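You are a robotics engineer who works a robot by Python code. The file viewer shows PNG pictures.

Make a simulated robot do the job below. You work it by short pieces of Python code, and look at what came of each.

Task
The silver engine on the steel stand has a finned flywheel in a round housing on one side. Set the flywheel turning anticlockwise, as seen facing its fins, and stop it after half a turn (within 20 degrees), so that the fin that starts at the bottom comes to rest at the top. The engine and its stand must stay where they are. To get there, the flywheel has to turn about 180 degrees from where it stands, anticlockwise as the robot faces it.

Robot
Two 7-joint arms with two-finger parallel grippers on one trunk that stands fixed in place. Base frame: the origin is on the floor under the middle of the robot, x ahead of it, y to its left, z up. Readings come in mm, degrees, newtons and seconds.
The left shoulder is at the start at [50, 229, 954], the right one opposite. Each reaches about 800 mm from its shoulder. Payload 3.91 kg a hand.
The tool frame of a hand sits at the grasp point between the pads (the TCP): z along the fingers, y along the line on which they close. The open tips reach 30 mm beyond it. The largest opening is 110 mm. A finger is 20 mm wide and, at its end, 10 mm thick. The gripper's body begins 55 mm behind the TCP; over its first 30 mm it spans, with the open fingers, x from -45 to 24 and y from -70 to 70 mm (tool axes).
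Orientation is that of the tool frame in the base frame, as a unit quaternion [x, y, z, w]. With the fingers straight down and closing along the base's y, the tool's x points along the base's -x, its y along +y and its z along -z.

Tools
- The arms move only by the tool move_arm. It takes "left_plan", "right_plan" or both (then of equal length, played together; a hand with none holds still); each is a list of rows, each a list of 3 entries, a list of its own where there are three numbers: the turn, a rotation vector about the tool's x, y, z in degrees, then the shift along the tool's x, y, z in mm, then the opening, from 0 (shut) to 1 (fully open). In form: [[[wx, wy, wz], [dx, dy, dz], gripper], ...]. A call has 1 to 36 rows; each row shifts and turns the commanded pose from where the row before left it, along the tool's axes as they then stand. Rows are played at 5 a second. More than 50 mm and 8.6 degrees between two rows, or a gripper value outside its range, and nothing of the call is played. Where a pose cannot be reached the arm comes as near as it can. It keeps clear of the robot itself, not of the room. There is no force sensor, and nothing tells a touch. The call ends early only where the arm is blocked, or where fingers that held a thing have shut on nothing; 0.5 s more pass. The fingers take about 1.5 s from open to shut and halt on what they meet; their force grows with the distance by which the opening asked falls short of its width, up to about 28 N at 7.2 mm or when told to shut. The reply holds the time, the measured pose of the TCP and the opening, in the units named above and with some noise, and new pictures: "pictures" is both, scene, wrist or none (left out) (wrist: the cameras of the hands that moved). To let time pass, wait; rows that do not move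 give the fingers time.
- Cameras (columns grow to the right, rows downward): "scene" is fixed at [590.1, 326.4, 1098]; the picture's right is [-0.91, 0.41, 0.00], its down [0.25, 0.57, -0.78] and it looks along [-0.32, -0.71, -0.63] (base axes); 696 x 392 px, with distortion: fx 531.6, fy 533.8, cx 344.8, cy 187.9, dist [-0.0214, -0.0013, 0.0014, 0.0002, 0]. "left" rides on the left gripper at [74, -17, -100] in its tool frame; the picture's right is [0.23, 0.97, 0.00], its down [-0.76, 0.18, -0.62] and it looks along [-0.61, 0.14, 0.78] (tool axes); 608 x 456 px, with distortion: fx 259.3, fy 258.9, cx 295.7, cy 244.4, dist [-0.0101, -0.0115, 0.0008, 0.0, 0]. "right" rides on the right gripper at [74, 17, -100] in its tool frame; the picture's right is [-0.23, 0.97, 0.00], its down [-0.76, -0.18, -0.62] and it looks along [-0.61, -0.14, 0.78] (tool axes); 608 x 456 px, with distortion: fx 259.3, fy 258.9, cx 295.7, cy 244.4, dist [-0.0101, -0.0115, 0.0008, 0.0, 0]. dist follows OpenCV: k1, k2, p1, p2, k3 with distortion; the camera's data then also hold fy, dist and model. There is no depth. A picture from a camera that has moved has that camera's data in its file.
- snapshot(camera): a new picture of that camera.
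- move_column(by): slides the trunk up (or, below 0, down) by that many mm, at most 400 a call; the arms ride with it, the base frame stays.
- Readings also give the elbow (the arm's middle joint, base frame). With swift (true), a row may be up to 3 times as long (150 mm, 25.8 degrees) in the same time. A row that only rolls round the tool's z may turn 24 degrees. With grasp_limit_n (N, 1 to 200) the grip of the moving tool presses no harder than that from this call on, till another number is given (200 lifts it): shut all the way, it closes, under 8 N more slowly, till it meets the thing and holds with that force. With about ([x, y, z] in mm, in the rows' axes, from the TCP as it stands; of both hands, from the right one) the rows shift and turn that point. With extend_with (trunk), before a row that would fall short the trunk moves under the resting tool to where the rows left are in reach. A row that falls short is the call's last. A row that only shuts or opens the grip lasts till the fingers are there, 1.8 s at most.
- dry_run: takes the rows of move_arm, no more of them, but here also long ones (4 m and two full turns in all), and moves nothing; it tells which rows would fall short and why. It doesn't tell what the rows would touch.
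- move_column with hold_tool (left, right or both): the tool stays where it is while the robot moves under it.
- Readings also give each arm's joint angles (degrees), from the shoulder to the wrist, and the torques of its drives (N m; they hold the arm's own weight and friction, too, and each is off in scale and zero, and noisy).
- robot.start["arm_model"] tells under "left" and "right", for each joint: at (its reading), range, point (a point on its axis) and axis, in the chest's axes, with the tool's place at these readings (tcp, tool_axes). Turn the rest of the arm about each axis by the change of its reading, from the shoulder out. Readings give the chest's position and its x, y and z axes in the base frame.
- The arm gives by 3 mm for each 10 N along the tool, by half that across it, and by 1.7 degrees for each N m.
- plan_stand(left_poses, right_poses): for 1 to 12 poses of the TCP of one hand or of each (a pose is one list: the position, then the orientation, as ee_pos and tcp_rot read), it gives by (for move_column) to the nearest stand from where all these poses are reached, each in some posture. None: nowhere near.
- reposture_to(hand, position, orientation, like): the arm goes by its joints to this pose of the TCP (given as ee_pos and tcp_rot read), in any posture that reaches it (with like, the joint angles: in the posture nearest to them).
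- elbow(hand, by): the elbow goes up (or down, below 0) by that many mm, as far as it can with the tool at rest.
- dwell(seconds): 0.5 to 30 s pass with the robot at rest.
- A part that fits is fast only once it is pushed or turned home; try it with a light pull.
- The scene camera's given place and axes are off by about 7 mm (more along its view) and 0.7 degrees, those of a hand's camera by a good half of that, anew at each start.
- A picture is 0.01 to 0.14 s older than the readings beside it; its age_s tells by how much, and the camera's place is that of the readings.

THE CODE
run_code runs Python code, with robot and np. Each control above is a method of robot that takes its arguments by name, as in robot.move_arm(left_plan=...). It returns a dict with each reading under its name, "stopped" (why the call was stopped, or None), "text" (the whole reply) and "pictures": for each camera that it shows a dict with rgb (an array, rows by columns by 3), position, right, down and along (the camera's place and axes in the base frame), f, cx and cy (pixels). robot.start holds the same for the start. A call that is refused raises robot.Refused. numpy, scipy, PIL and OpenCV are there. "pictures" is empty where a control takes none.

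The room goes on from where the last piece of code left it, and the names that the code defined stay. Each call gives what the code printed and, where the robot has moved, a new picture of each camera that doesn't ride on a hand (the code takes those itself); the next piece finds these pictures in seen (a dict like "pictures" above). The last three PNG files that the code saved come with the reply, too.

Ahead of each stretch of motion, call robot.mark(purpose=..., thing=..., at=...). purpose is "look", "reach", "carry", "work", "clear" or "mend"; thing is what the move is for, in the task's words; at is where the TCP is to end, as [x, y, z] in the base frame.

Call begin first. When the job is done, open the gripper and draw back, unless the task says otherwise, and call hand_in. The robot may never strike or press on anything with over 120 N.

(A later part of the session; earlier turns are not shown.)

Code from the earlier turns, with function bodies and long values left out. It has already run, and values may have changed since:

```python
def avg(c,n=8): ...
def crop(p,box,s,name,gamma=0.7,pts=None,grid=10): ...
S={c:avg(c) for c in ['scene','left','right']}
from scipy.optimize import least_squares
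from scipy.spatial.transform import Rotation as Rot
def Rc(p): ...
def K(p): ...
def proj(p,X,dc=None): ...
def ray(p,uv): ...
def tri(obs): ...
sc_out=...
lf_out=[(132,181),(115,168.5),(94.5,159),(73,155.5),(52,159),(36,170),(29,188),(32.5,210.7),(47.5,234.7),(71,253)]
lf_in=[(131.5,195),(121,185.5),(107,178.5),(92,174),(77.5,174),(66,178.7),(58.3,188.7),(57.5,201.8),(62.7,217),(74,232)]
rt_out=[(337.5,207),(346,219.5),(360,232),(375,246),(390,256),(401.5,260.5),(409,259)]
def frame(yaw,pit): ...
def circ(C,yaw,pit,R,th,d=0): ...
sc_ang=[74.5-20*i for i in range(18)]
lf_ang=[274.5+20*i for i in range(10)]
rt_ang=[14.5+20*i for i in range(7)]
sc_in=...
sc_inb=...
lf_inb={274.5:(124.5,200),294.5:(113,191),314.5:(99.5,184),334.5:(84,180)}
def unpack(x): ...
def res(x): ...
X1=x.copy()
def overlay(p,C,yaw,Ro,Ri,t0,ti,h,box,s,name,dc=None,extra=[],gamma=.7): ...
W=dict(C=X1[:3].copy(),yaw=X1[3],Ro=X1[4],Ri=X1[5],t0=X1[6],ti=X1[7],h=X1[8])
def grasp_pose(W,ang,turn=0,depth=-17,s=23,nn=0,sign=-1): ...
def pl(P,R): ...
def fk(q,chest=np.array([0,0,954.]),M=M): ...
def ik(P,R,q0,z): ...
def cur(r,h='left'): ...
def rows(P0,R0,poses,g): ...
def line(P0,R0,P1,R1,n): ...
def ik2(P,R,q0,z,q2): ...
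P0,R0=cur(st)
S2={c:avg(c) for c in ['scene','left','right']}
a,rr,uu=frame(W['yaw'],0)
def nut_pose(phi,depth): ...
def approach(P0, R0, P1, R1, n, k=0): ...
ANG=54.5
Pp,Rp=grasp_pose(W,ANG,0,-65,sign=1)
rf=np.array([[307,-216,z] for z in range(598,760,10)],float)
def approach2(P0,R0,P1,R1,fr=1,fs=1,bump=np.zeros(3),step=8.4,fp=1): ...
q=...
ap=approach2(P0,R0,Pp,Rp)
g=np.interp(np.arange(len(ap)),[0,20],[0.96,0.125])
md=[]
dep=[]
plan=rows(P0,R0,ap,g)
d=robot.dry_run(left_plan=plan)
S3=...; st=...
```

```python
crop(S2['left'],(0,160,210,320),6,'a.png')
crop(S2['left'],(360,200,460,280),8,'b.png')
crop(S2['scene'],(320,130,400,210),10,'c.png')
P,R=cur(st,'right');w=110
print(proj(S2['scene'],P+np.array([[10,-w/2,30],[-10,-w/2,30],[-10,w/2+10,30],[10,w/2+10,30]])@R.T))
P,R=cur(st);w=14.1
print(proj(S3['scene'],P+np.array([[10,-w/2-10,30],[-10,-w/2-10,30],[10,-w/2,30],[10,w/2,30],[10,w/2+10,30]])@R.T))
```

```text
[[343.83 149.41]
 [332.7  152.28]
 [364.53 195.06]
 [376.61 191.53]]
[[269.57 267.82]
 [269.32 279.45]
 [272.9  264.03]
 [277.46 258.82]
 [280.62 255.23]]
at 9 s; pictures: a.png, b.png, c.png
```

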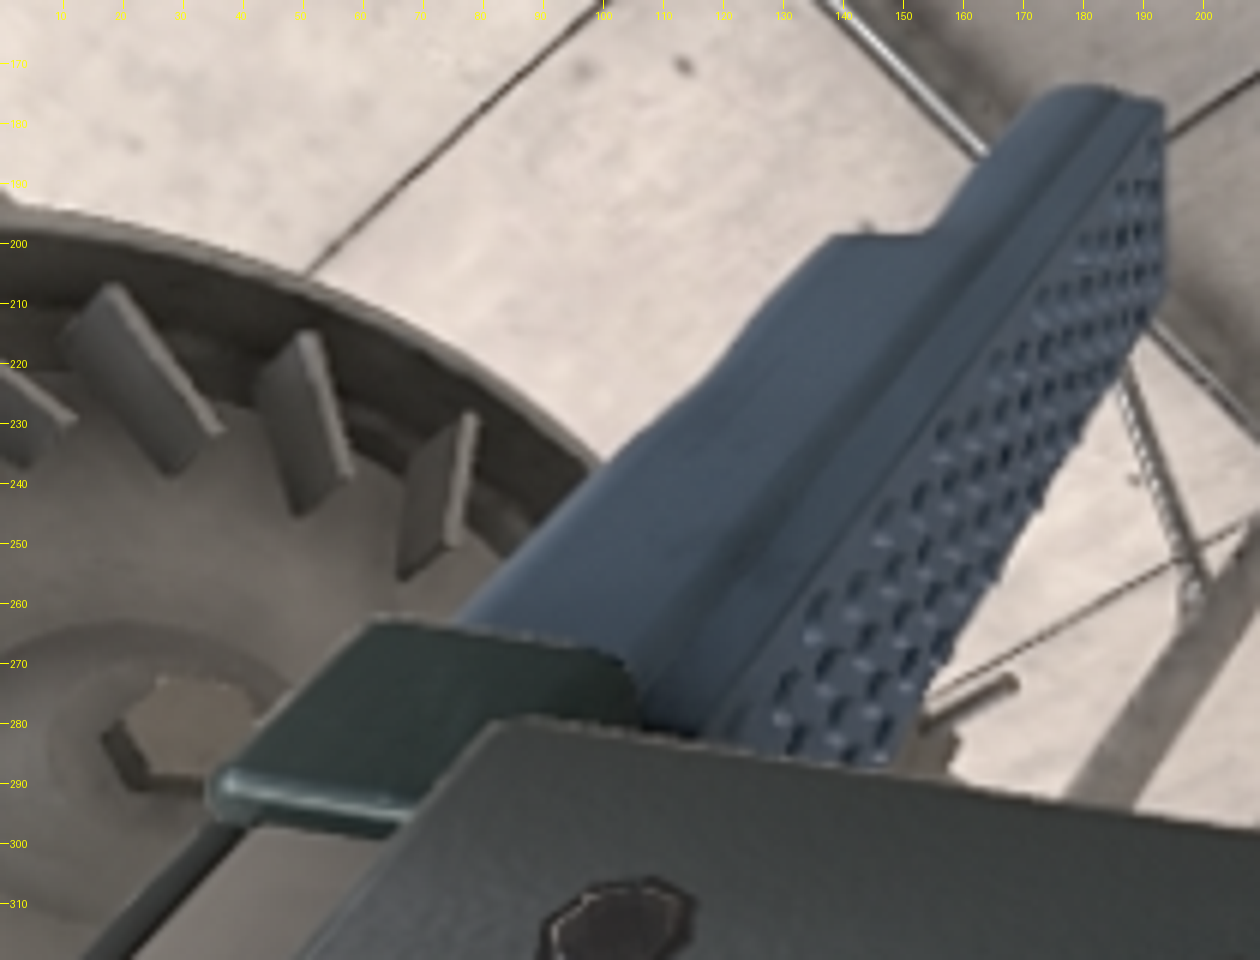

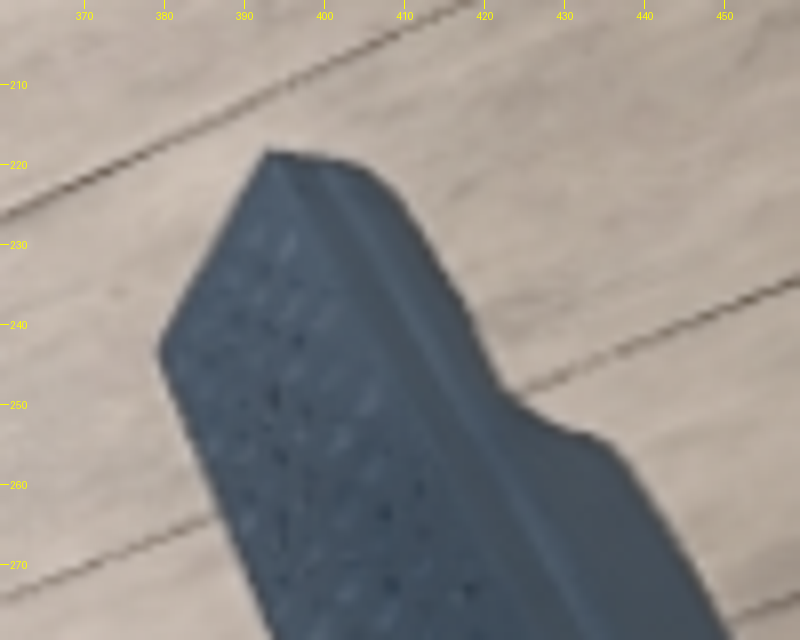

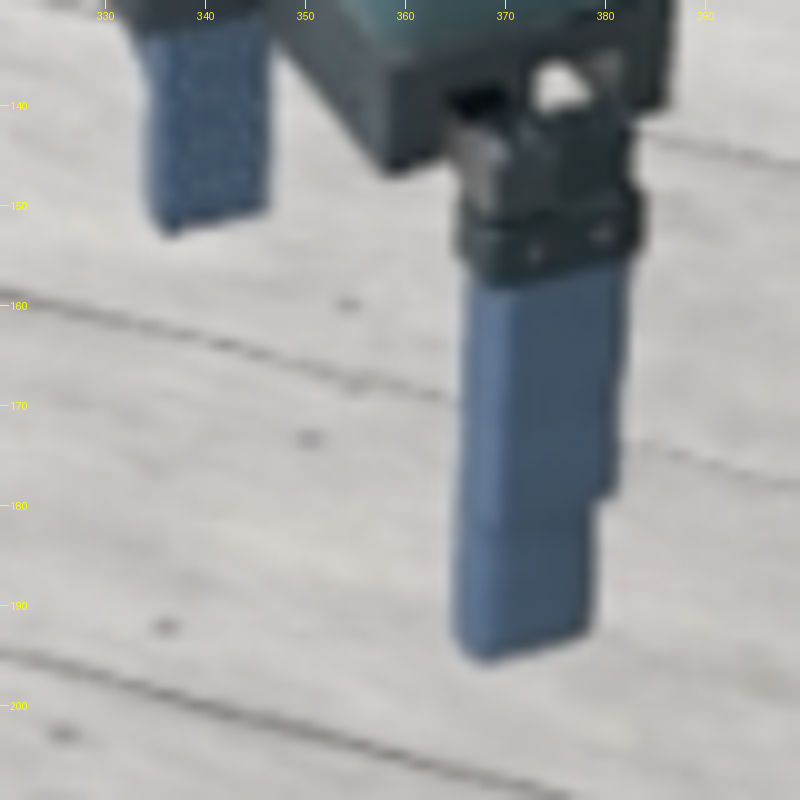

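```python
for nm,s_,rd in [('S',S,robot.start),('S3',S3,st)]:
    for h in ['left','right']:
        P,R=cur(rd,h);print(nm,h,R.T@(s_[h]['position']-P),(Rc(s_[h])@R).ravel()*100)
al=np.array([-74,17,95.2]);al=np.array([-0.6067,0.1420,0.7822]);al/=np.linalg.norm(al)
ri=np.cross([0,0,-1],al);ri/=np.linalg.norm(ri);RCT=np.array([ri,np.cross(al,ri),al]);print(RCT*100)
CT=np.array([74,-17,-100.])
def toolpose(p): R=Rc(p).T@RCT; return p['position']-R@CT,R
def projc(p,X,dc): return proj(p,X,np.r_[Rc(p).T@dc[:3],dc[3:]])
OBS=[] # (cam, picture, kind, {ang:uv}, weight)
OBS+=[('scene',S['scene'],'o',dict(zip(sc_ang,sc_out)),1),('scene',S['scene'],'i',sc_in,1),('scene',S['scene'],'ib',sc_inb,1),('scene',S['scene'],'n',{0:(244.5,317.5)},1)]
OBS+=[('left',S['left'],'o',dict(zip(lf_ang,lf_out)),2),('left',S['left'],'i',dict(zip(lf_ang,lf_in)),2),('left',S['left'],'ib',lf_inb,1),('left',S['left'],'n',{0:(108,209)},1)]
OBS+=[('right',S['right'],'o',dict(zip(rt_ang,rt_out)),1),('right',S['right'],'n',{0:(375,220.5)},1)]
OBS+=[('left',S2['left'],'o',{274.5:(78,228.3),294.5:(51,214.7),314.5:(18.3,207)},2),('left',S2['left'],'i',{274.5:(75,250.5),294.5:(57.3,239),314.5:(35.5,231.7),334.5:(11.3,229.7)},2),('left',S2['left'],'n',{0:(33,280.7)},1)]
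OBS+=[('left',S3['left'],'o',{54.5:(299.7,181),74.5:(256.4,161),94.5:(207,156),114.5:(163,167.5),134.5:(132.7,192.2),154.5:(121,222.8),174.5:(125.8,253.3),194.5:(142,280)},2),
      ('left',S3['left'],'i',{54.5:(289.5,221),94.5:(235.5,197.5),114.5:(206,198.3),134.5:(180.8,208.5),154.5:(165.3,225.2),174.5:(159.7,245),194.5:(164,264.5),214.5:(176,281)},2),
      ('left',S3['left'],'ib',{114.5:(212.3,185.5),134.5:(189,195.7),174.5:(169,231.5),194.5:(172,250),214.5:(183.3,266.7),234.5:(199.5,280),254.5:(219,289),334.5:(294,278)},1.5),('left',S3['left'],'n',{0:(233.5,265.3)},1)]
TIP=[('left',S3['left'],toolpose(S3['left']),[[10,-7,30],[10,7,30],[-10,7,30]],[(284.7,195),(312,201),(302.7,228)]),
     ('left',S2['left'],toolpose(S2['left']),[[10,-55,30],[-10,-55,30],[10,55,30],[-10,55,30]],[(193.7,176.7),(194,207.5),(392.8,218),(379,243.5)]),
     ('scene',S3['scene'],toolpose(S3['left']),[[10,7,30],[-10,-17,30],[10,-7,30]],[(280.7,259.5),(272.5,279.2),(275.5,265)]),
     ('scene',S3['scene'],cur(st,'right'),[[10,-55,30],[-10,-55,30],[-10,65,30],[10,65,30]],[(346.3,150.5),(335.8,153.2),(367.5,196),(378.7,192.7)])]
def wpts(x,kind,ang):
    C,yaw=x[:3],x[3];Ro,Ri,t0,ti,h=x[4:9]
    R,t,d={'o':(Ro,t0,0),'i':(Ri,ti,0),'ib':(Ri,ti,h),'n':(0,0,x[27])}[kind]
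    return circ(C,yaw,0,R,np.radians(np.array(list(ang))+t),d)
def res(x,v=False):
    dc={'scene':x[9:15],'left':x[15:21],'right':x[21:27]};o=[]
    for c,p,k,D,w in OBS:
        e=projc(p,wpts(x,k,D.keys()),dc[c])-np.array(list(D.values()));o.extend(w*e.ravel())
        if v: print(c,k,e.mean(0),e.std(0))
    for c,p,(P,R),L,uv in TIP:
        L=np.array(L,float);L[:,0]*=1+x[28]/10;L[:,2]+=np.where(abs(L[:,1])<30,x[29],x[30])
        e=projc(p,P+L@R.T,dc[c])-np.array(uv);o.extend(1.5*e.ravel())
        if v: print('tip',c,e.ravel())
    o.extend(dc['scene']/[5,5,7,.5,.5,.5]);o.extend(dc['left']/[3,3,4,.3,.3,.3]);o.extend(dc['right']/[3,3,4,.3,.3,.3]);o.extend(x[28:31]/[1,5,1])
    return np.array(o)
f=least_squares(res,np.r_[X1[:9],np.zeros(18),-4,0,0,0],loss='soft_l1');x=f.x;res(x,True)
print(x[:3],np.degrees(x[3]),x[4:9],x[9:27].reshape(3,6),x[27:],sep='\n')
X2=x.copy()
P,R=toolpose(S3['left']);print(P)
for an in [34.5,54.5,74.5]: print(an,(np.vstack([wpts(x,'o',[an]),wpts(x,'i',[an])])-P)@R)
```

```text
S left [  72.7   -16.8  -102.13] [ 22.84  97.36   0.15 -76.15  17.96 -62.28 -60.67  14.11  78.24]
S right [ 73.66  18.45 -99.85] [-22.59  97.42   0.02 -76.02 -17.61 -62.53 -60.91 -14.14  78.04]
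S3 left [ 73.84 -16.91 -97.72] [ 22.68  97.39  -0.32 -76.14  17.53 -62.42 -60.74  14.4   78.13]
S3 right [ 74.67  16.75 -99.68] [-22.77  97.37  -0.11 -75.94 -17.83 -62.57 -60.94 -14.17  78.01]
[[ 22.79  97.37   0.  ]
 [-76.16  17.83 -62.31]
 [-60.67  14.2   78.22]]
scene o [0.11 0.16] [0.6  0.65]
scene i [-0.11  0.07] [0.79 0.82]
scene ib [-0.44 -0.1 ] [0.78 0.55]
scene n [-0.34  1.12] [0. 0.]
left o [-0.07 -0.16] [0.36 0.39]
left i [-0.03 -0.18] [0.32 0.38]
left ib [0.42 0.37] [0.32 0.16]
left n [0.61 0.24] [0. 0.]
right o [-0.09  0.03] [0.31 0.65]
right n [0.12 0.13] [0. 0.]
left o [0.13 0.4 ] [0.13 0.12]
left i [-0.05  0.07] [0.31 0.17]
left n [-0.91  0.02] [0. 0.]
left o [-0.1   0.07] [0.47 0.13]
left i [-0.09 -0.18] [0.32 0.26]
left ib [0.13 0.18] [0.22 0.37]
left n [1.49 0.56] [0. 0.]
tip left [ 1.3   0.36 -0.88 -0.42  0.13  0.2 ]
tip left [ 0.63  0.26  0.66  0.54 -0.32  0.   -0.22 -0.22]
tip scene [-0.16 -0.37 -0.03 -0.56  0.57 -0.82]
tip scene [ 0.17  0.2   0.33  0.13  0.01 -0.23  0.01 -0.14]
[ 535.37 -184.72  459.62]
-45.09245158312746
[ 93.15  63.58   0.   -11.78  19.73]
[[ -2.37  -2.46 -12.09   0.01   0.15   0.28]
 [  0.87  -2.1    2.19  -0.36   0.27  -0.07]
 [ -3.43  -0.7    1.81  -0.08   0.21   0.04]]
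[-4.62 -0.6  -0.96 -1.48]
[ 449.33 -170.15  535.1 ]
34.5 [[-17.05  30.31  70.98]
 [-48.49  18.66  70.76]]
54.5 [[  0.62   3.22  71.07]
 [-32.9    3.02  70.85]]
74.5 [[  7.97 -28.28  71.09]
 [-23.6  -17.    70.89]]
at 9 s; pictures: none, as the robot has not moved
```

```python
print(np.array([robot.snapshot(camera='left')['pictures']['left']['position'] for _ in range(4)]))
def mkW(x): return dict(C=x[:3].copy(),yaw=x[3],Ro=x[4],Ri=x[5],t0=x[6],ti=x[7],h=x[8])
W=mkW(X2)
Pc,Rc_=Pp.copy(),Rp.copy()
Pm,Rm=toolpose(S3['left']);Pc=(Pm+cur(st)[0]+Pp)/3
Pn,Rn=grasp_pose(W,ANG,0,-40,s=23,nn=-0.5,sign=1)
plan=rows(Pc,Rc_,line(Pc,Rc_,Pn,Rn,3),0.125);print(np.array([r[0]+r[1] for r in plan]))
full=plan+rows(Pn,Rn,[grasp_pose(W,ANG,t,sign=1) for t in np.linspace(0,180,25)]+[grasp_pose(W,ANG,180,-110,sign=1)],0.125)
print(robot.dry_run(left_plan=full)['text'])
st=robot.move_arm(left_plan=plan);print(st['text'],Pn)
S4={c:avg(c) for c in ['scene','left','right']}
p=S4['left'];dc=X2[15:21]
overlay(p,W['C'],W['yaw'],*X2[4:9],(70,160,350,320),5,'a.png',np.r_[Rc(p).T@dc[:3],dc[3:]])
crop(S4['scene'],(205,225,325,325),9,'c.png')
```

```text
[[379.1 -98.3 610.4]
 [379.1 -98.3 610.4]
 [379.1 -98.3 610.4]
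 [379.1 -98.3 610.4]]
[[ 0.05 -0.01  0.13 -3.08  1.32 10.62]
 [ 0.05 -0.01  0.13 -3.08  1.34 10.62]
 [ 0.05 -0.01  0.13 -3.07  1.35 10.62]]
every row is in reach
time_s: 10.2
left_ee_pos: [470.3, -193.9, 524.5]
left_tcp_rot: [0.618, -0.342, 0.679, 0.198]
left_width: 14.1
left_joint angles: [72.7, -5.5, -125.6, 80.0, -39.7, -58.6, -60.2]
left_joint torques: [12.25, -2.86, 5.7, 2.2, -0.78, -0.69, 0.12]
left_elbow: [338.1, 185.4, 701.4]
right_ee_pos: [306.8, -280.9, 627.4]
right_tcp_rot: [-0.001, 1.0, 0.0, -0.001]
right_width: 110.1
right_joint angles: [35.7, 65.3, -25.6, 136.7, 84.9, -113.0, 58.4]
right_joint torques: [6.85, 4.78, 7.13, 0.37, 0.11, 0.09, 0.11]
right_elbow: [144.9, -507.2, 702.6]
left joints allow a turn about the tool's z of: [130.0, -140.0]
trunk travel left (down, up): [-24.0, 479.0]
chest position: [0.6, 0.3, 804.1]
chest axes: [[1.0, 0.0, 0.0], [0.0, 1.0, 0.0], [0.0, 0.0, 1.0]] [ 470.12 -193.29  525.08]
at 10 s; pictures: scene, a.png, c.png
```

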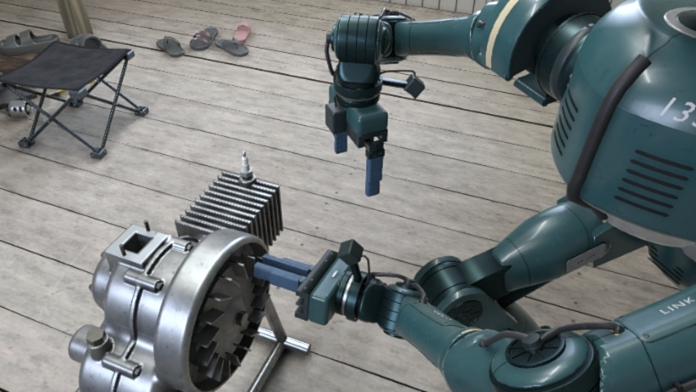

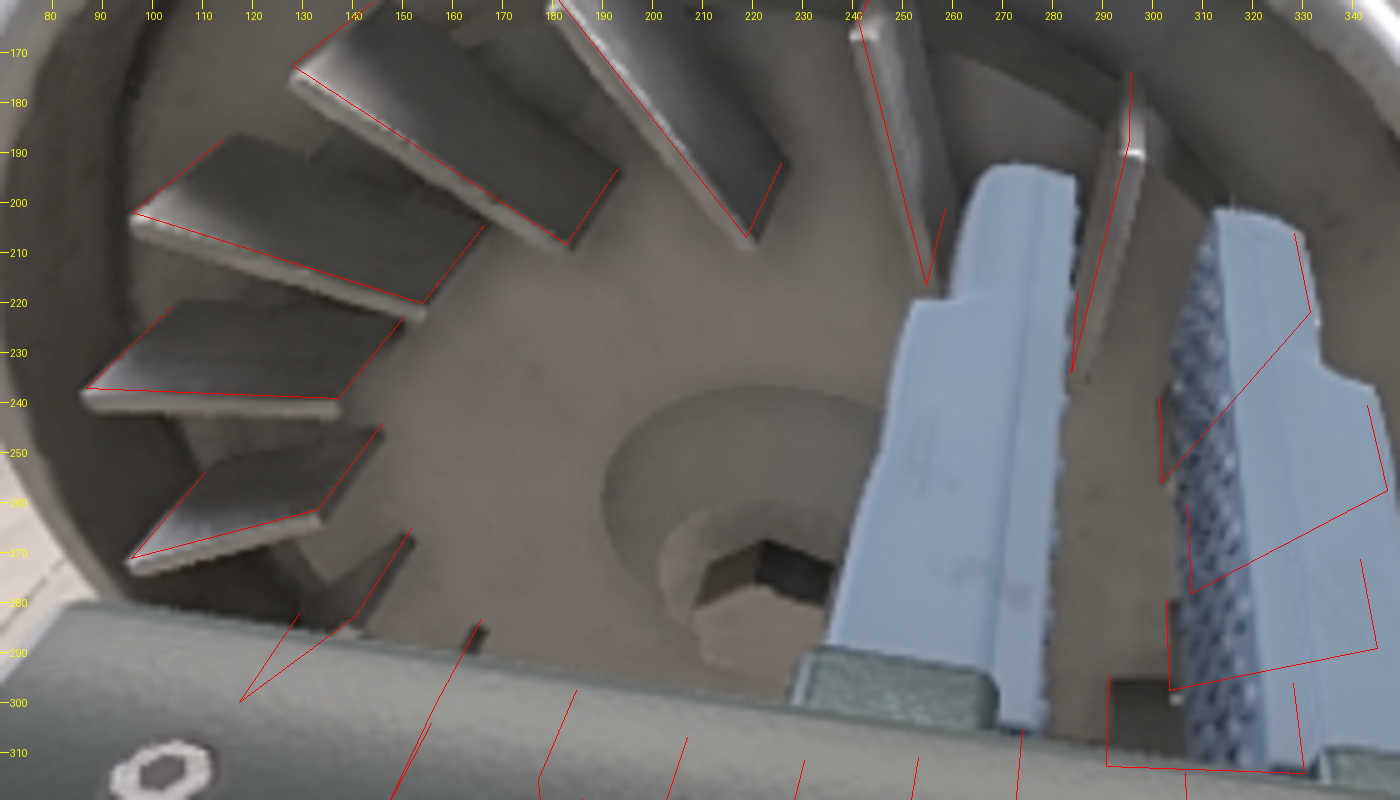

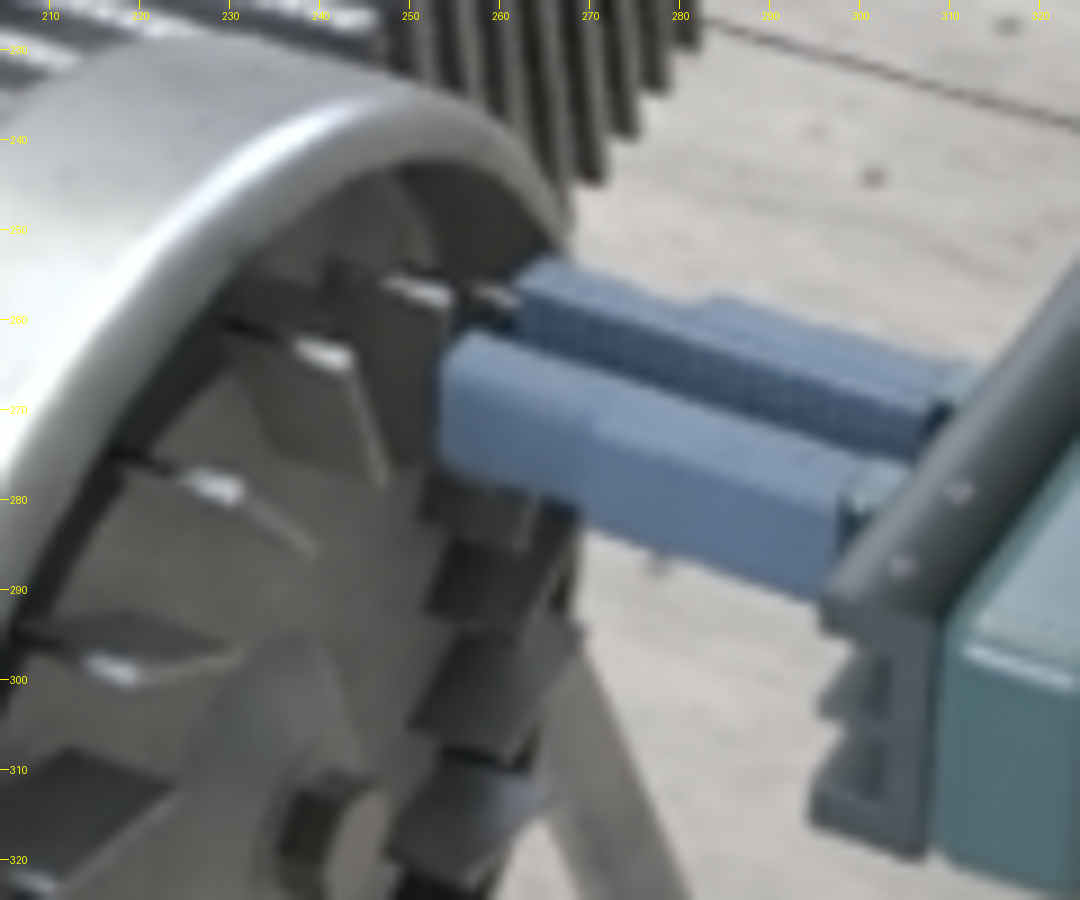

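```python
def u(x,y): return (70+x/5-.5,160+y/5-.5)
p=S4['left']
OBS+=[('left',p,'o',{54.5:u(1133,153),74.5:u(864,36),114.5:u(294,78),134.5:u(131,224),154.5:u(84,399),174.5:u(129,568)},2),
      ('left',p,'i',{54.5:u(1076,381),94.5:u(747,248),114.5:u(567,252),134.5:u(424,314),154.5:u(340,409),174.5:u(321,519)},2),
      ('left',p,'ib',{94.5:u(788,168),174.5:u(384,434),194.5:u(413,538),214.5:u(481,627)},1)]
TIP+=[('scene',S4['scene'],toolpose(p),[[10,7,30],[-10,-17,30],[10,-7,30]],[(261.7,256.7),(253.3,276),(256.5,261.5)])]
f=least_squares(res,X2,loss='soft_l1');x=f.x;res(x,True)
print(x[:3],np.degrees(x[3]),x[4:9],x[9:27].reshape(3,6),x[27:],sep='\n')
print('sd',np.sqrt(np.diag(np.linalg.inv(f.jac.T@f.jac)))[:9])
X3=x.copy()
P,R=toolpose(p);print(P,cur(st)[0],Pn,np.degrees(Rot.from_matrix(Rn.T@R).as_rotvec()))
for an in [34.5,54.5,74.5]: print(an,(np.vstack([wpts(x,'o',[an]),wpts(x,'i',[an])])-P)@R)
print((x[:3]-P)@R)
```

```text
scene o [0.11 0.22] [0.55 0.64]
scene i [-0.06  0.09] [0.84 0.82]
scene ib [-0.48 -0.01] [0.81 0.57]
scene n [-0.42  1.14] [0. 0.]
left o [-0.14 -0.29] [0.34 0.39]
left i [-0.08 -0.36] [0.34 0.4 ]
left ib [0.42 0.17] [0.3  0.13]
left n [ 0.51 -0.01] [0. 0.]
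right o [-0.1  -0.01] [0.34 0.64]
right n [0.17 0.26] [0. 0.]
left o [0.24 0.87] [0.14 0.08]
left i [0.09 0.52] [0.31 0.24]
left n [-0.7   0.45] [0. 0.]
left o [0.06 0.68] [0.42 0.08]
left i [0.12 0.35] [0.34 0.2 ]
left ib [0.2  0.41] [0.22 0.44]
left n [1.79 0.78] [0. 0.]
left o [-0.12 -1.16] [0.32 0.21]
left i [-0.21 -0.75] [0.23 0.27]
left ib [-0.46 -0.91] [0.41 0.48]
tip left [ 1.37  0.54 -0.8  -0.34  0.24  0.35]
tip left [ 0.7   0.77  0.87  1.11 -0.24 -0.22 -0.19 -0.36]
tip scene [-0.86 -0.43 -0.78 -0.48 -0.17 -0.86]
tip scene [ 0.2   0.05  0.25 -0.   -0.01 -0.1   0.11 -0.05]
tip scene [ 0.31 -0.13  0.54 -0.29  0.85 -0.06]
[ 534.66 -184.33  460.13]
-44.93447730887472
[ 92.74  63.27  -0.24 -12.    19.63]
[[-1.78 -3.47 -8.77  0.1   0.18  0.3 ]
 [ 0.89 -3.33  2.37 -0.04  0.32 -0.22]
 [-3.23 -1.06  2.13 -0.09  0.19  0.05]]
[-4.46 -0.53 -0.41 -0.92]
sd [0.57 0.41 0.48 0.   0.27 0.2  0.11 0.13 0.37]
[ 469.61 -194.98  525.12] [ 470.3 -193.9  524.5] [ 470.12 -193.29  525.08] [0.02 0.14 0.  ]
34.5 [[ -7.49  25.32  38.57]
 [-38.81  13.74  38.44]]
54.5 [[ 10.06  -1.69  38.56]
 [-23.33  -1.86  38.45]]
74.5 [[ 17.32 -33.07  38.51]
 [-14.12 -21.81  38.44]]
[-75.29 -37.95  38.21]
at 10 s; pictures: none, as the robot has not moved
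```

```python
W=mkW(X3)
plan=[[[0,0,0],[0,-1.0,7],0.125],[[0,0,0],[0,0,8],0.125],[[0,0,0],[0,0,7.5],0.125],[[0,0,0],[0,0,0],0.0]]
st=robot.move_arm(left_plan=plan,grasp_limit_n=12);print(st['text'])
S5={c:avg(c) for c in ['scene','left','right']}
p=S5['left'];dc=X3[15:21]
overlay(p,W['C'],W['yaw'],*X3[4:9],(30,110,400,330),4,'a.png',np.r_[Rc(p).T@dc[:3],dc[3:]])
crop(S5['scene'],(160,225,325,392),6,'c.png')
print(toolpose(p)[0],Pn+Rn@[0,-1,22.5])
```

```text
time_s: 11.9
left_ee_pos: [486.3, -209.5, 524.8]
left_tcp_rot: [0.619, -0.34, 0.679, 0.199]
left_width: 2.7
left_joint angles: [70.1, -6.9, -122.0, 73.8, -41.6, -53.7, -60.3]
left_joint torques: [12.38, -4.15, 5.79, 1.43, -0.85, -0.75, -0.03]
left_elbow: [333.9, 174.3, 687.3]
right_ee_pos: [306.8, -281.0, 627.3]
right_tcp_rot: [-0.001, 1.0, 0.0, -0.001]
right_width: 110.1
right_joint angles: [35.6, 65.3, -25.6, 136.7, 84.8, -112.9, 58.4]
right_joint torques: [7.57, 4.37, 6.83, 0.18, 0.08, 0.06, 0.13]
right_elbow: [144.9, -507.2, 702.6]
left joints allow a turn about the tool's z of: [130.0, -130.0]
trunk travel left (down, up): [-24.0, 479.0]
chest position: [0.6, 0.3, 804.5]
chest axes: [[1.0, 0.0, -0.0001], [0.0, 1.0, 0.0], [0.0001, 0.0, 1.0]]
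[ 486.83 -208.75  524.42] [ 486.69 -208.53  525.3 ]
at 12 s; pictures: scene, a.png, c.png
```

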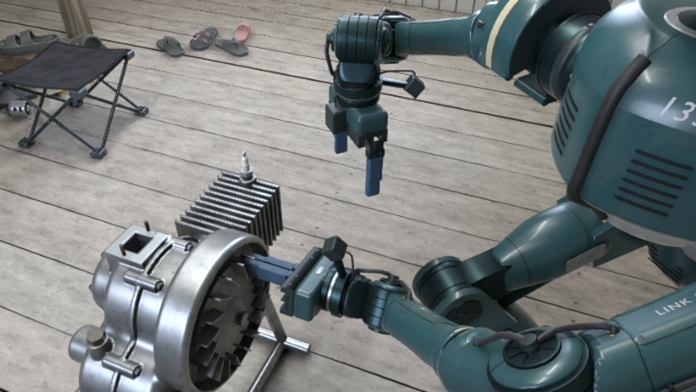

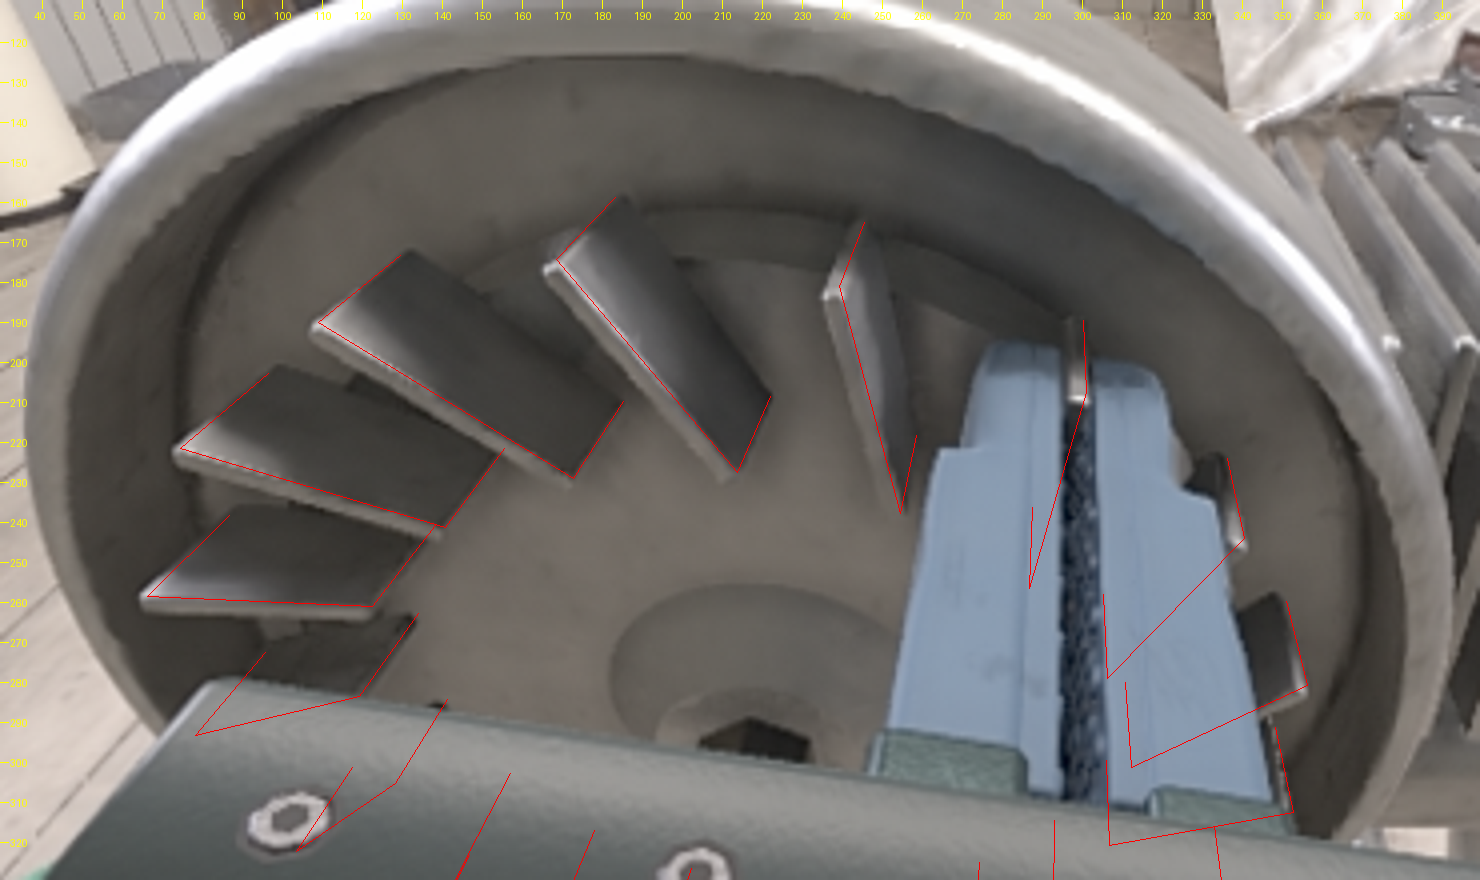

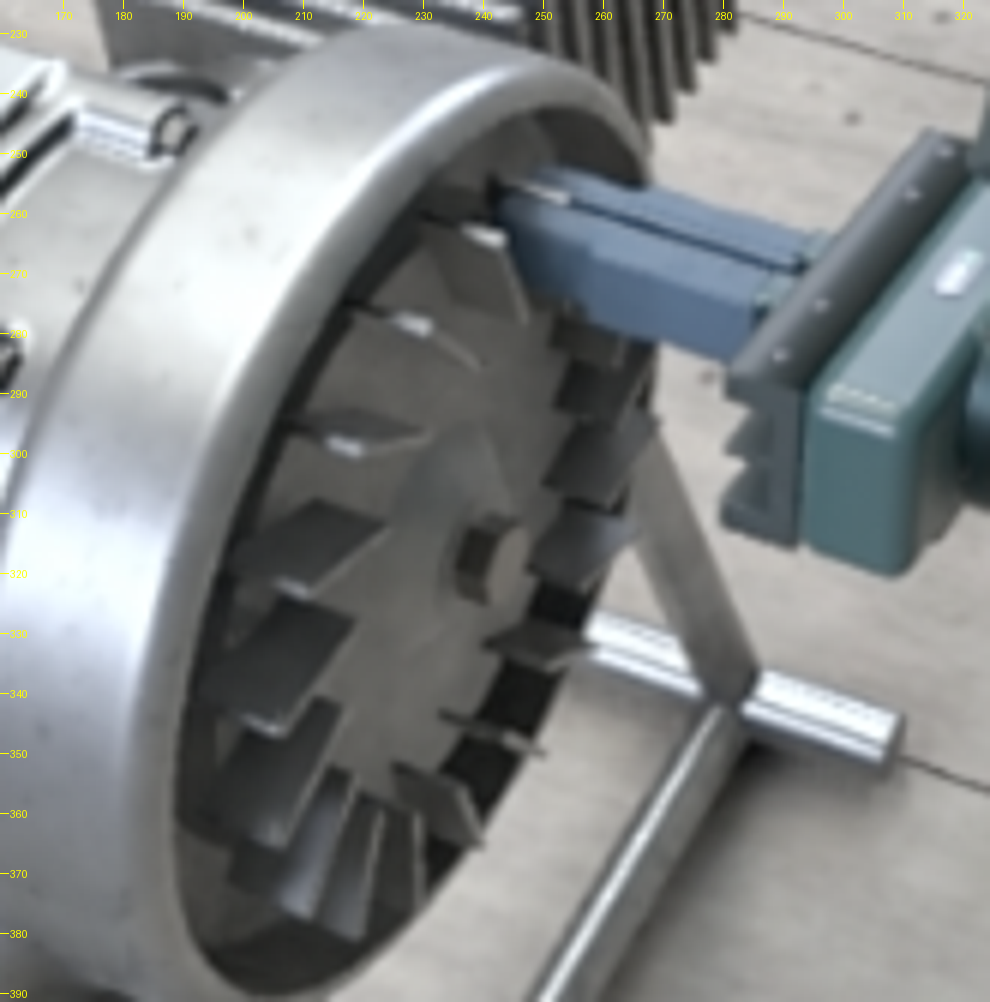

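```python
AB=[-75.8,-37.1,0]
print(robot.dry_run(left_plan=[[[0,0,-6],[0,0,0],0]]*30+[[[0,0,0],[0,0,-30],.125]]*3,about=AB)['text'])
robot.mark(purpose='work',thing='flywheel',at=grasp_pose(W,ANG,180,-16,sign=1)[0].round().tolist())
st=robot.move_arm(left_plan=[[[0,0,-t],[0,0,0],0] for t in [4]+[6]*11],about=AB);print(st['text'])
S6={c:avg(c) for c in ['scene','left','right']}
p=S6['left'];v=X3[4:9]+[0,0,70,70,0]
overlay(p,W['C'],W['yaw'],*v,(30,110,400,330),4,'a.png',np.r_[Rc(p).T@dc[:3],dc[3:]])
p=S6['scene'];ds=np.r_[Rc(p).T@X3[9:12],X3[12:15]]
overlay(p,W['C'],W['yaw'],*v,(160,225,325,392),6,'c.png',ds)
```

```text
every row is in reach
time_s: 14.7
left_ee_pos: [554.1, -143.7, 531.0]
left_tcp_rot: [0.705, 0.072, 0.442, 0.55]
left_width: 3.4
left_joint angles: [60.9, 7.5, -101.2, 72.2, -60.2, -33.9, 8.0]
left_joint torques: [14.52, -1.14, 7.61, 2.5, -0.32, -1.46, 0.27]
left_elbow: [318.2, 249.4, 652.2]
right_ee_pos: [306.8, -281.0, 627.3]
right_tcp_rot: [-0.001, 1.0, 0.0, -0.001]
right_width: 110.1
right_joint angles: [35.6, 65.3, -25.6, 136.7, 84.8, -112.8, 58.3]
right_joint torques: [7.79, 3.8, 6.74, 0.27, 0.08, 0.02, 0.14]
right_elbow: [144.9, -507.2, 702.6]
left joints allow a turn about the tool's z of: [210.0, -110.0]
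trunk travel left (down, up): [-24.0, 479.0]
chest position: [-0.5, -0.5, 805.6]
chest axes: [[1.0, 0.0, 0.0], [0.0, 1.0, 0.0001], [0.0, -0.0001, 1.0]]
at 15 s; pictures: scene, a.png, c.png
```

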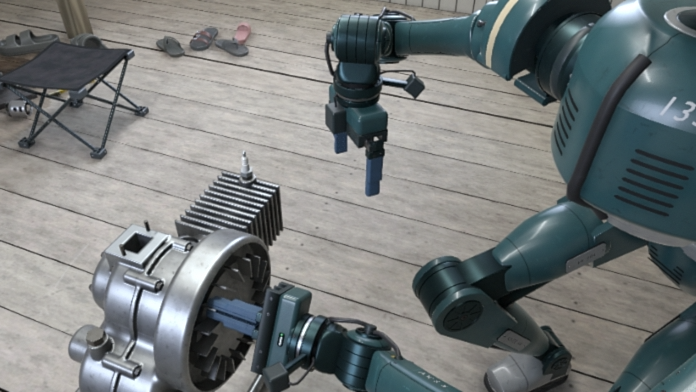

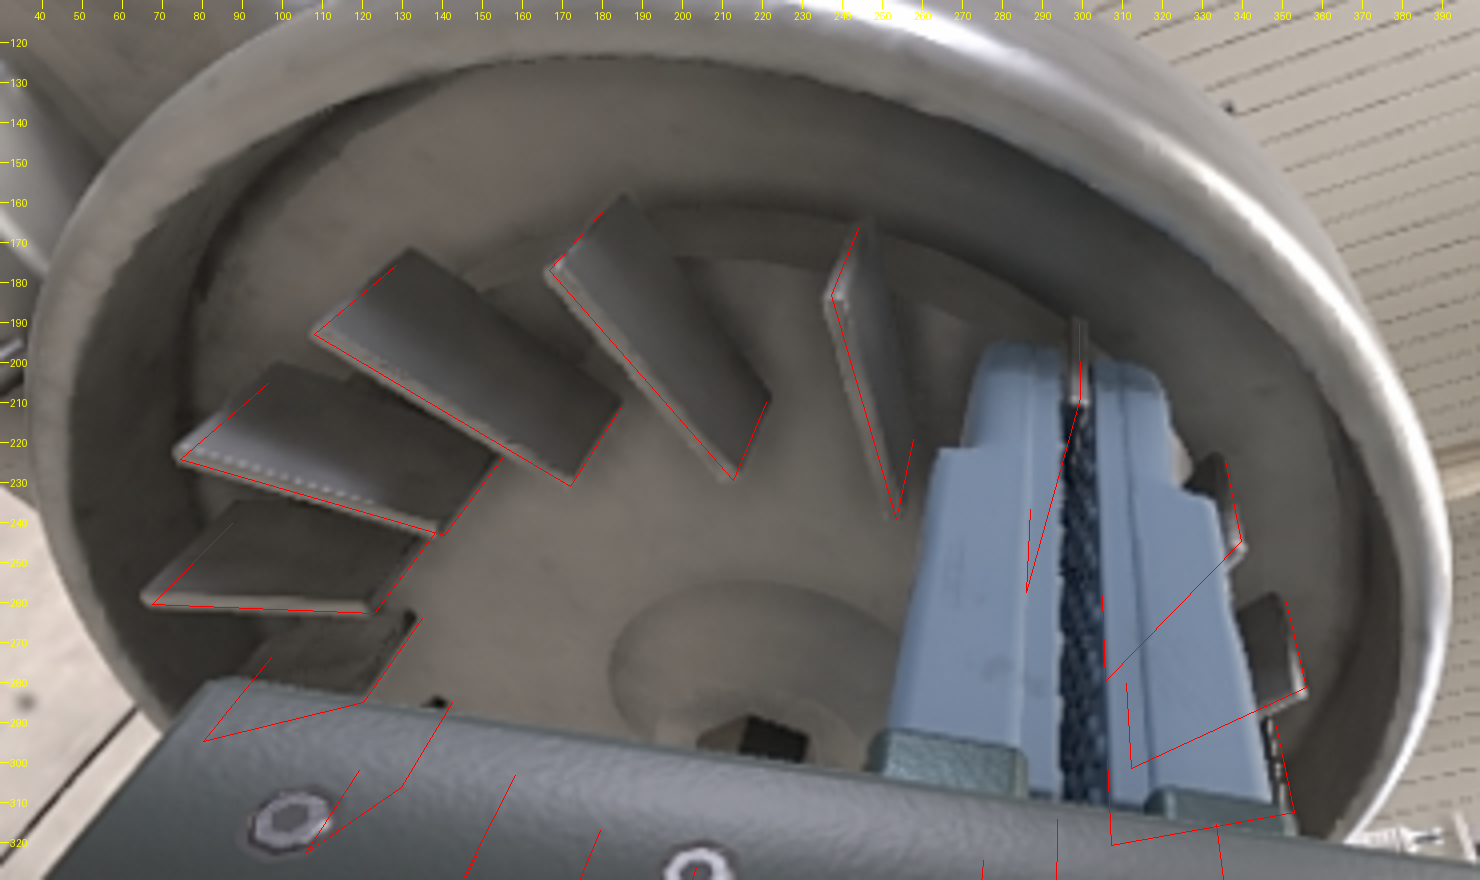

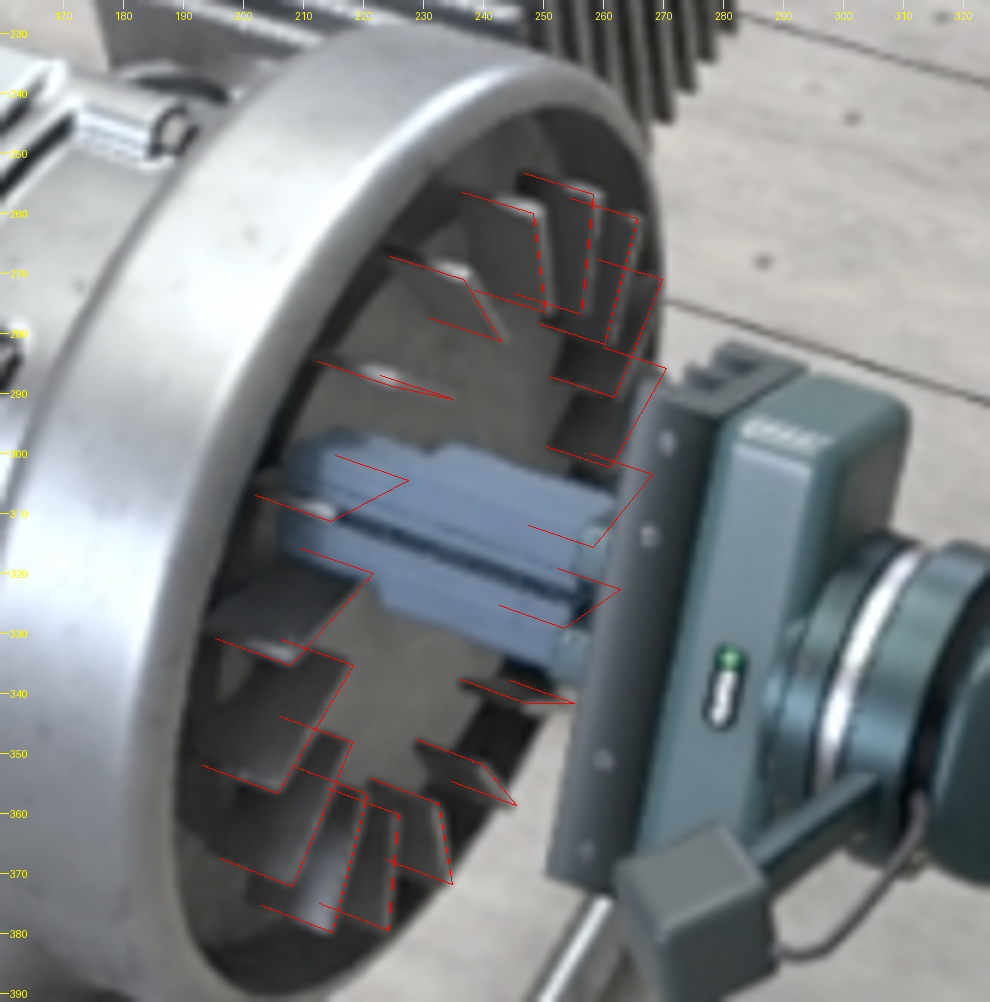

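```python
plan=[[[0,0,-t],[0,0,0],0] for t in [4]+[6]*16+[5,3.5,2]]
d=robot.dry_run(left_plan=plan,about=AB);print(d['text'])
if 'every row' in d['text']:
    st=robot.move_arm(left_plan=plan,about=AB);print(st['text'])
    S7={c:avg(c) for c in ['scene','left','right']}
    p=S7['left'];v=X3[4:9]+[0,0,180,180,0]
    overlay(p,W['C'],W['yaw'],*v,(30,110,400,330),4,'a.png',np.r_[Rc(p).T@dc[:3],dc[3:]])
    overlay(S7['scene'],W['C'],W['yaw'],*v,(160,225,325,392),6,'c.png',ds)
    print(np.degrees(Rot.from_matrix(Rn.T@cur(st)[1]).as_rotvec()))
```

```text
every row is in reach
time_s: 19.5
left_ee_pos: [560.6, -135.4, 395.1]
left_tcp_rot: [0.34, 0.617, -0.199, 0.681]
left_width: 3.4
left_joint angles: [48.4, -10.4, -114.2, 26.9, -92.2, -42.8, 162.1]
left_joint torques: [11.59, -4.13, 2.87, 1.66, 0.17, -0.25, 0.42]
left_elbow: [269.9, 156.4, 600.2]
right_ee_pos: [306.7, -280.9, 627.4]
right_tcp_rot: [-0.001, 1.0, 0.0, -0.001]
right_width: 110.1
right_joint angles: [35.6, 65.3, -25.6, 136.7, 84.8, -112.9, 58.4]
right_joint torques: [7.08, 4.15, 6.82, 0.2, 0.11, 0.07, 0.13]
right_elbow: [144.9, -507.2, 702.6]
left joints allow a turn about the tool's z of: [0.0, -10.0]
trunk travel left (down, up): [-24.0, 479.0]
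chest position: [-0.6, -0.3, 805.3]
chest axes: [[1.0, 0.0, 0.0003], [0.0, 1.0, -0.0001], [-0.0003, 0.0001, 1.0]]
[  0.64  -0.06 179.85]
at 19 s; pictures: scene, a.png, c.png
```

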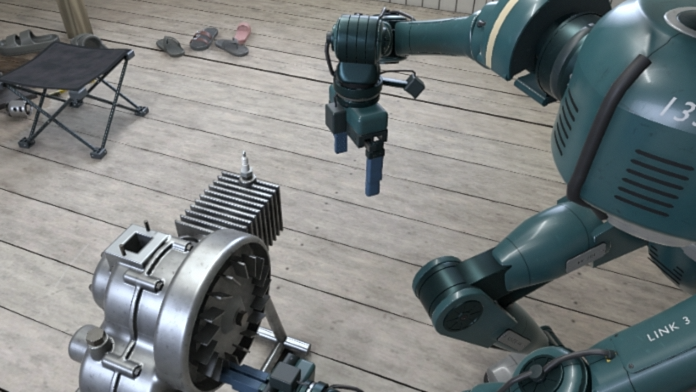

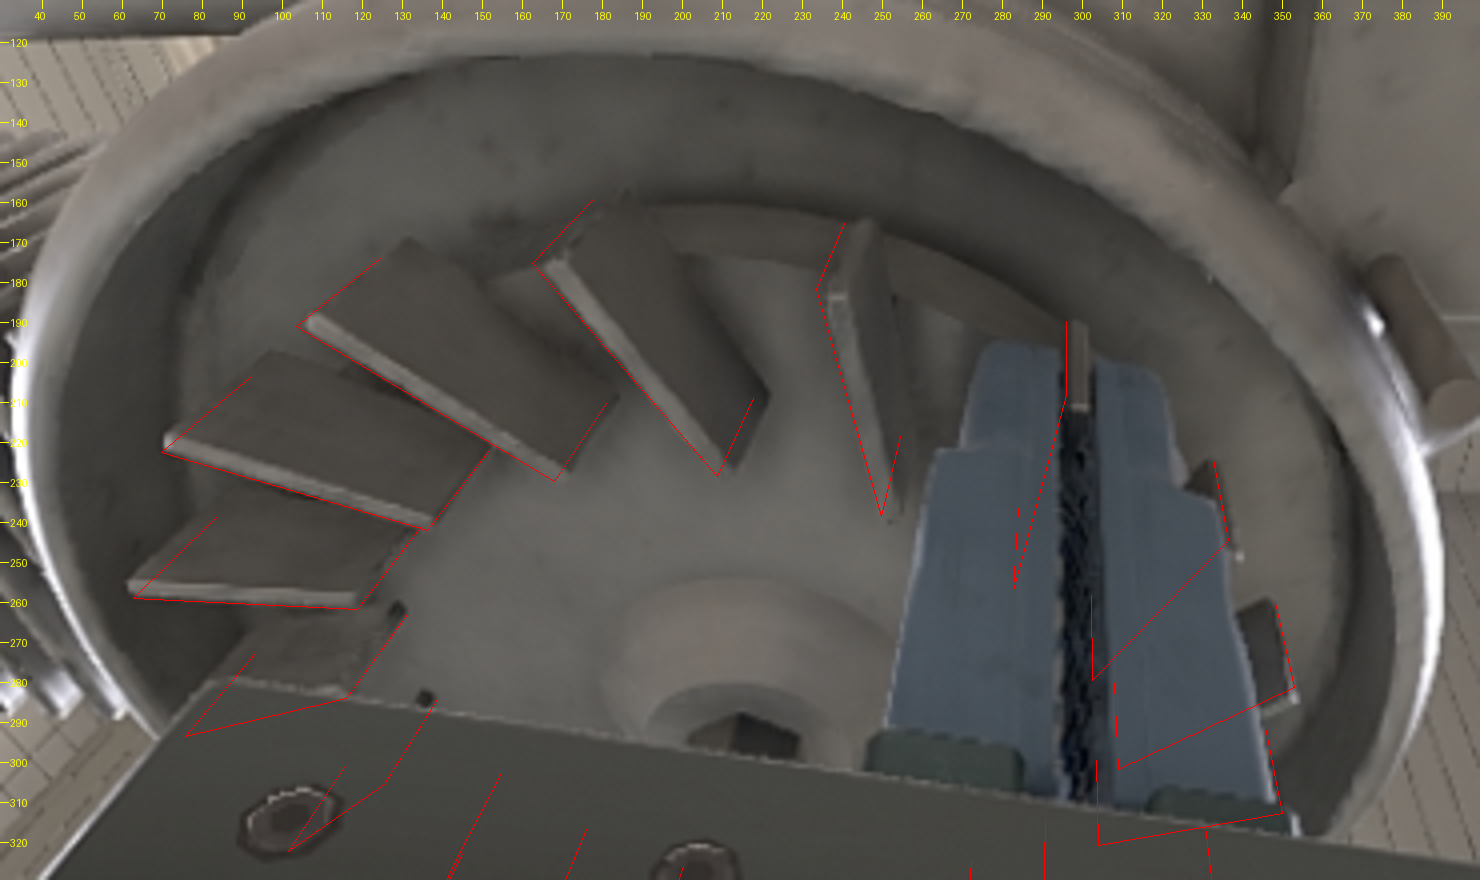

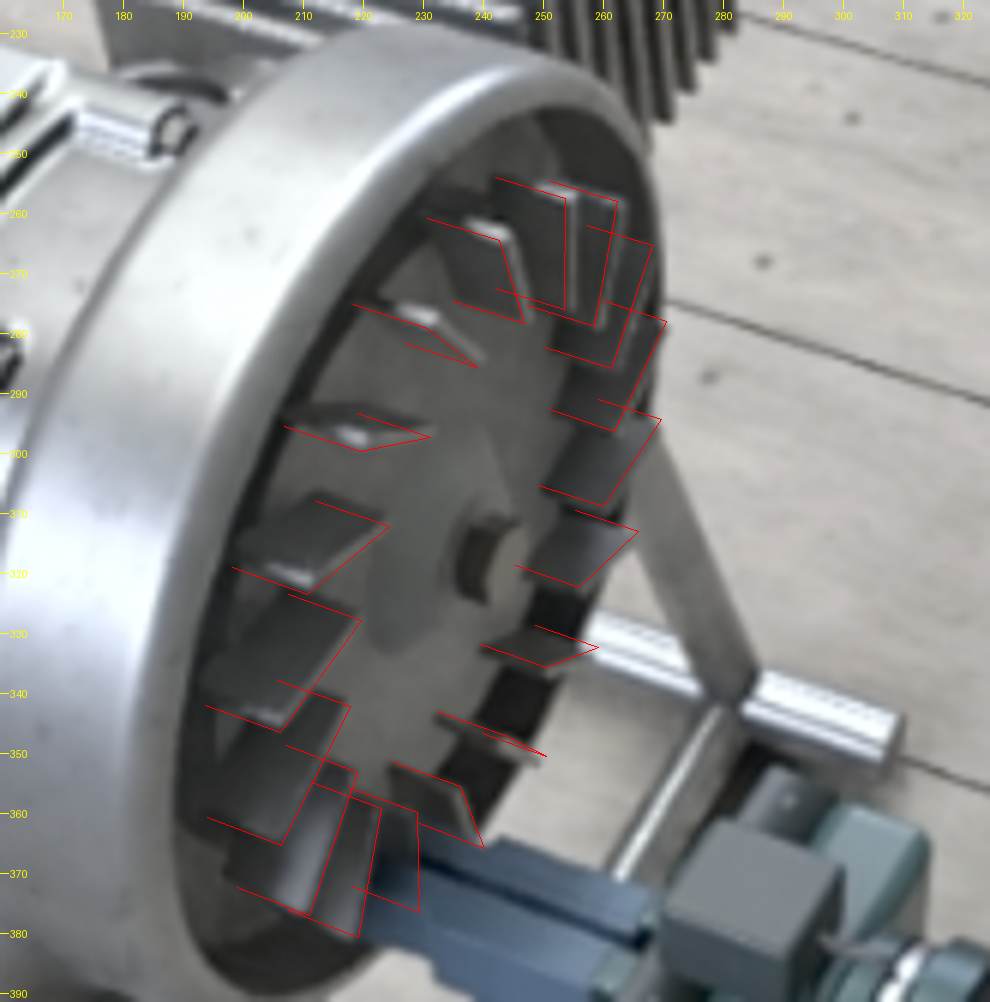

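```python
P,R=cur(st)
robot.mark(purpose='clear',thing='flywheel',at=(P+R@[0,0,-105]).round().tolist())
st=robot.move_arm(left_plan=[[[0,0,0],[0,0,0],0.125]]);print(st['left_width'],st['time_s'])
S8={c:avg(c) for c in ['scene','left']}
p=S8['left']
overlay(p,W['C'],W['yaw'],*v,(30,110,400,330),4,'a.png',np.r_[Rc(p).T@dc[:3],dc[3:]])
overlay(S8['scene'],W['C'],W['yaw'],*v,(160,225,325,392),6,'c.png',ds)
back=[[[0,0,0],[0,0,-z],g] for z,g in [(6,.125),(10,.125),(12,.125),(14,.125),(16,.125),(16,.35),(14,.6),(11,.85),(6,1)]]
print(robot.dry_run(left_plan=back)['text'])
```

```text
13.3 20.0
every row is in reach
at 20 s; pictures: scene, a.png, c.png
```

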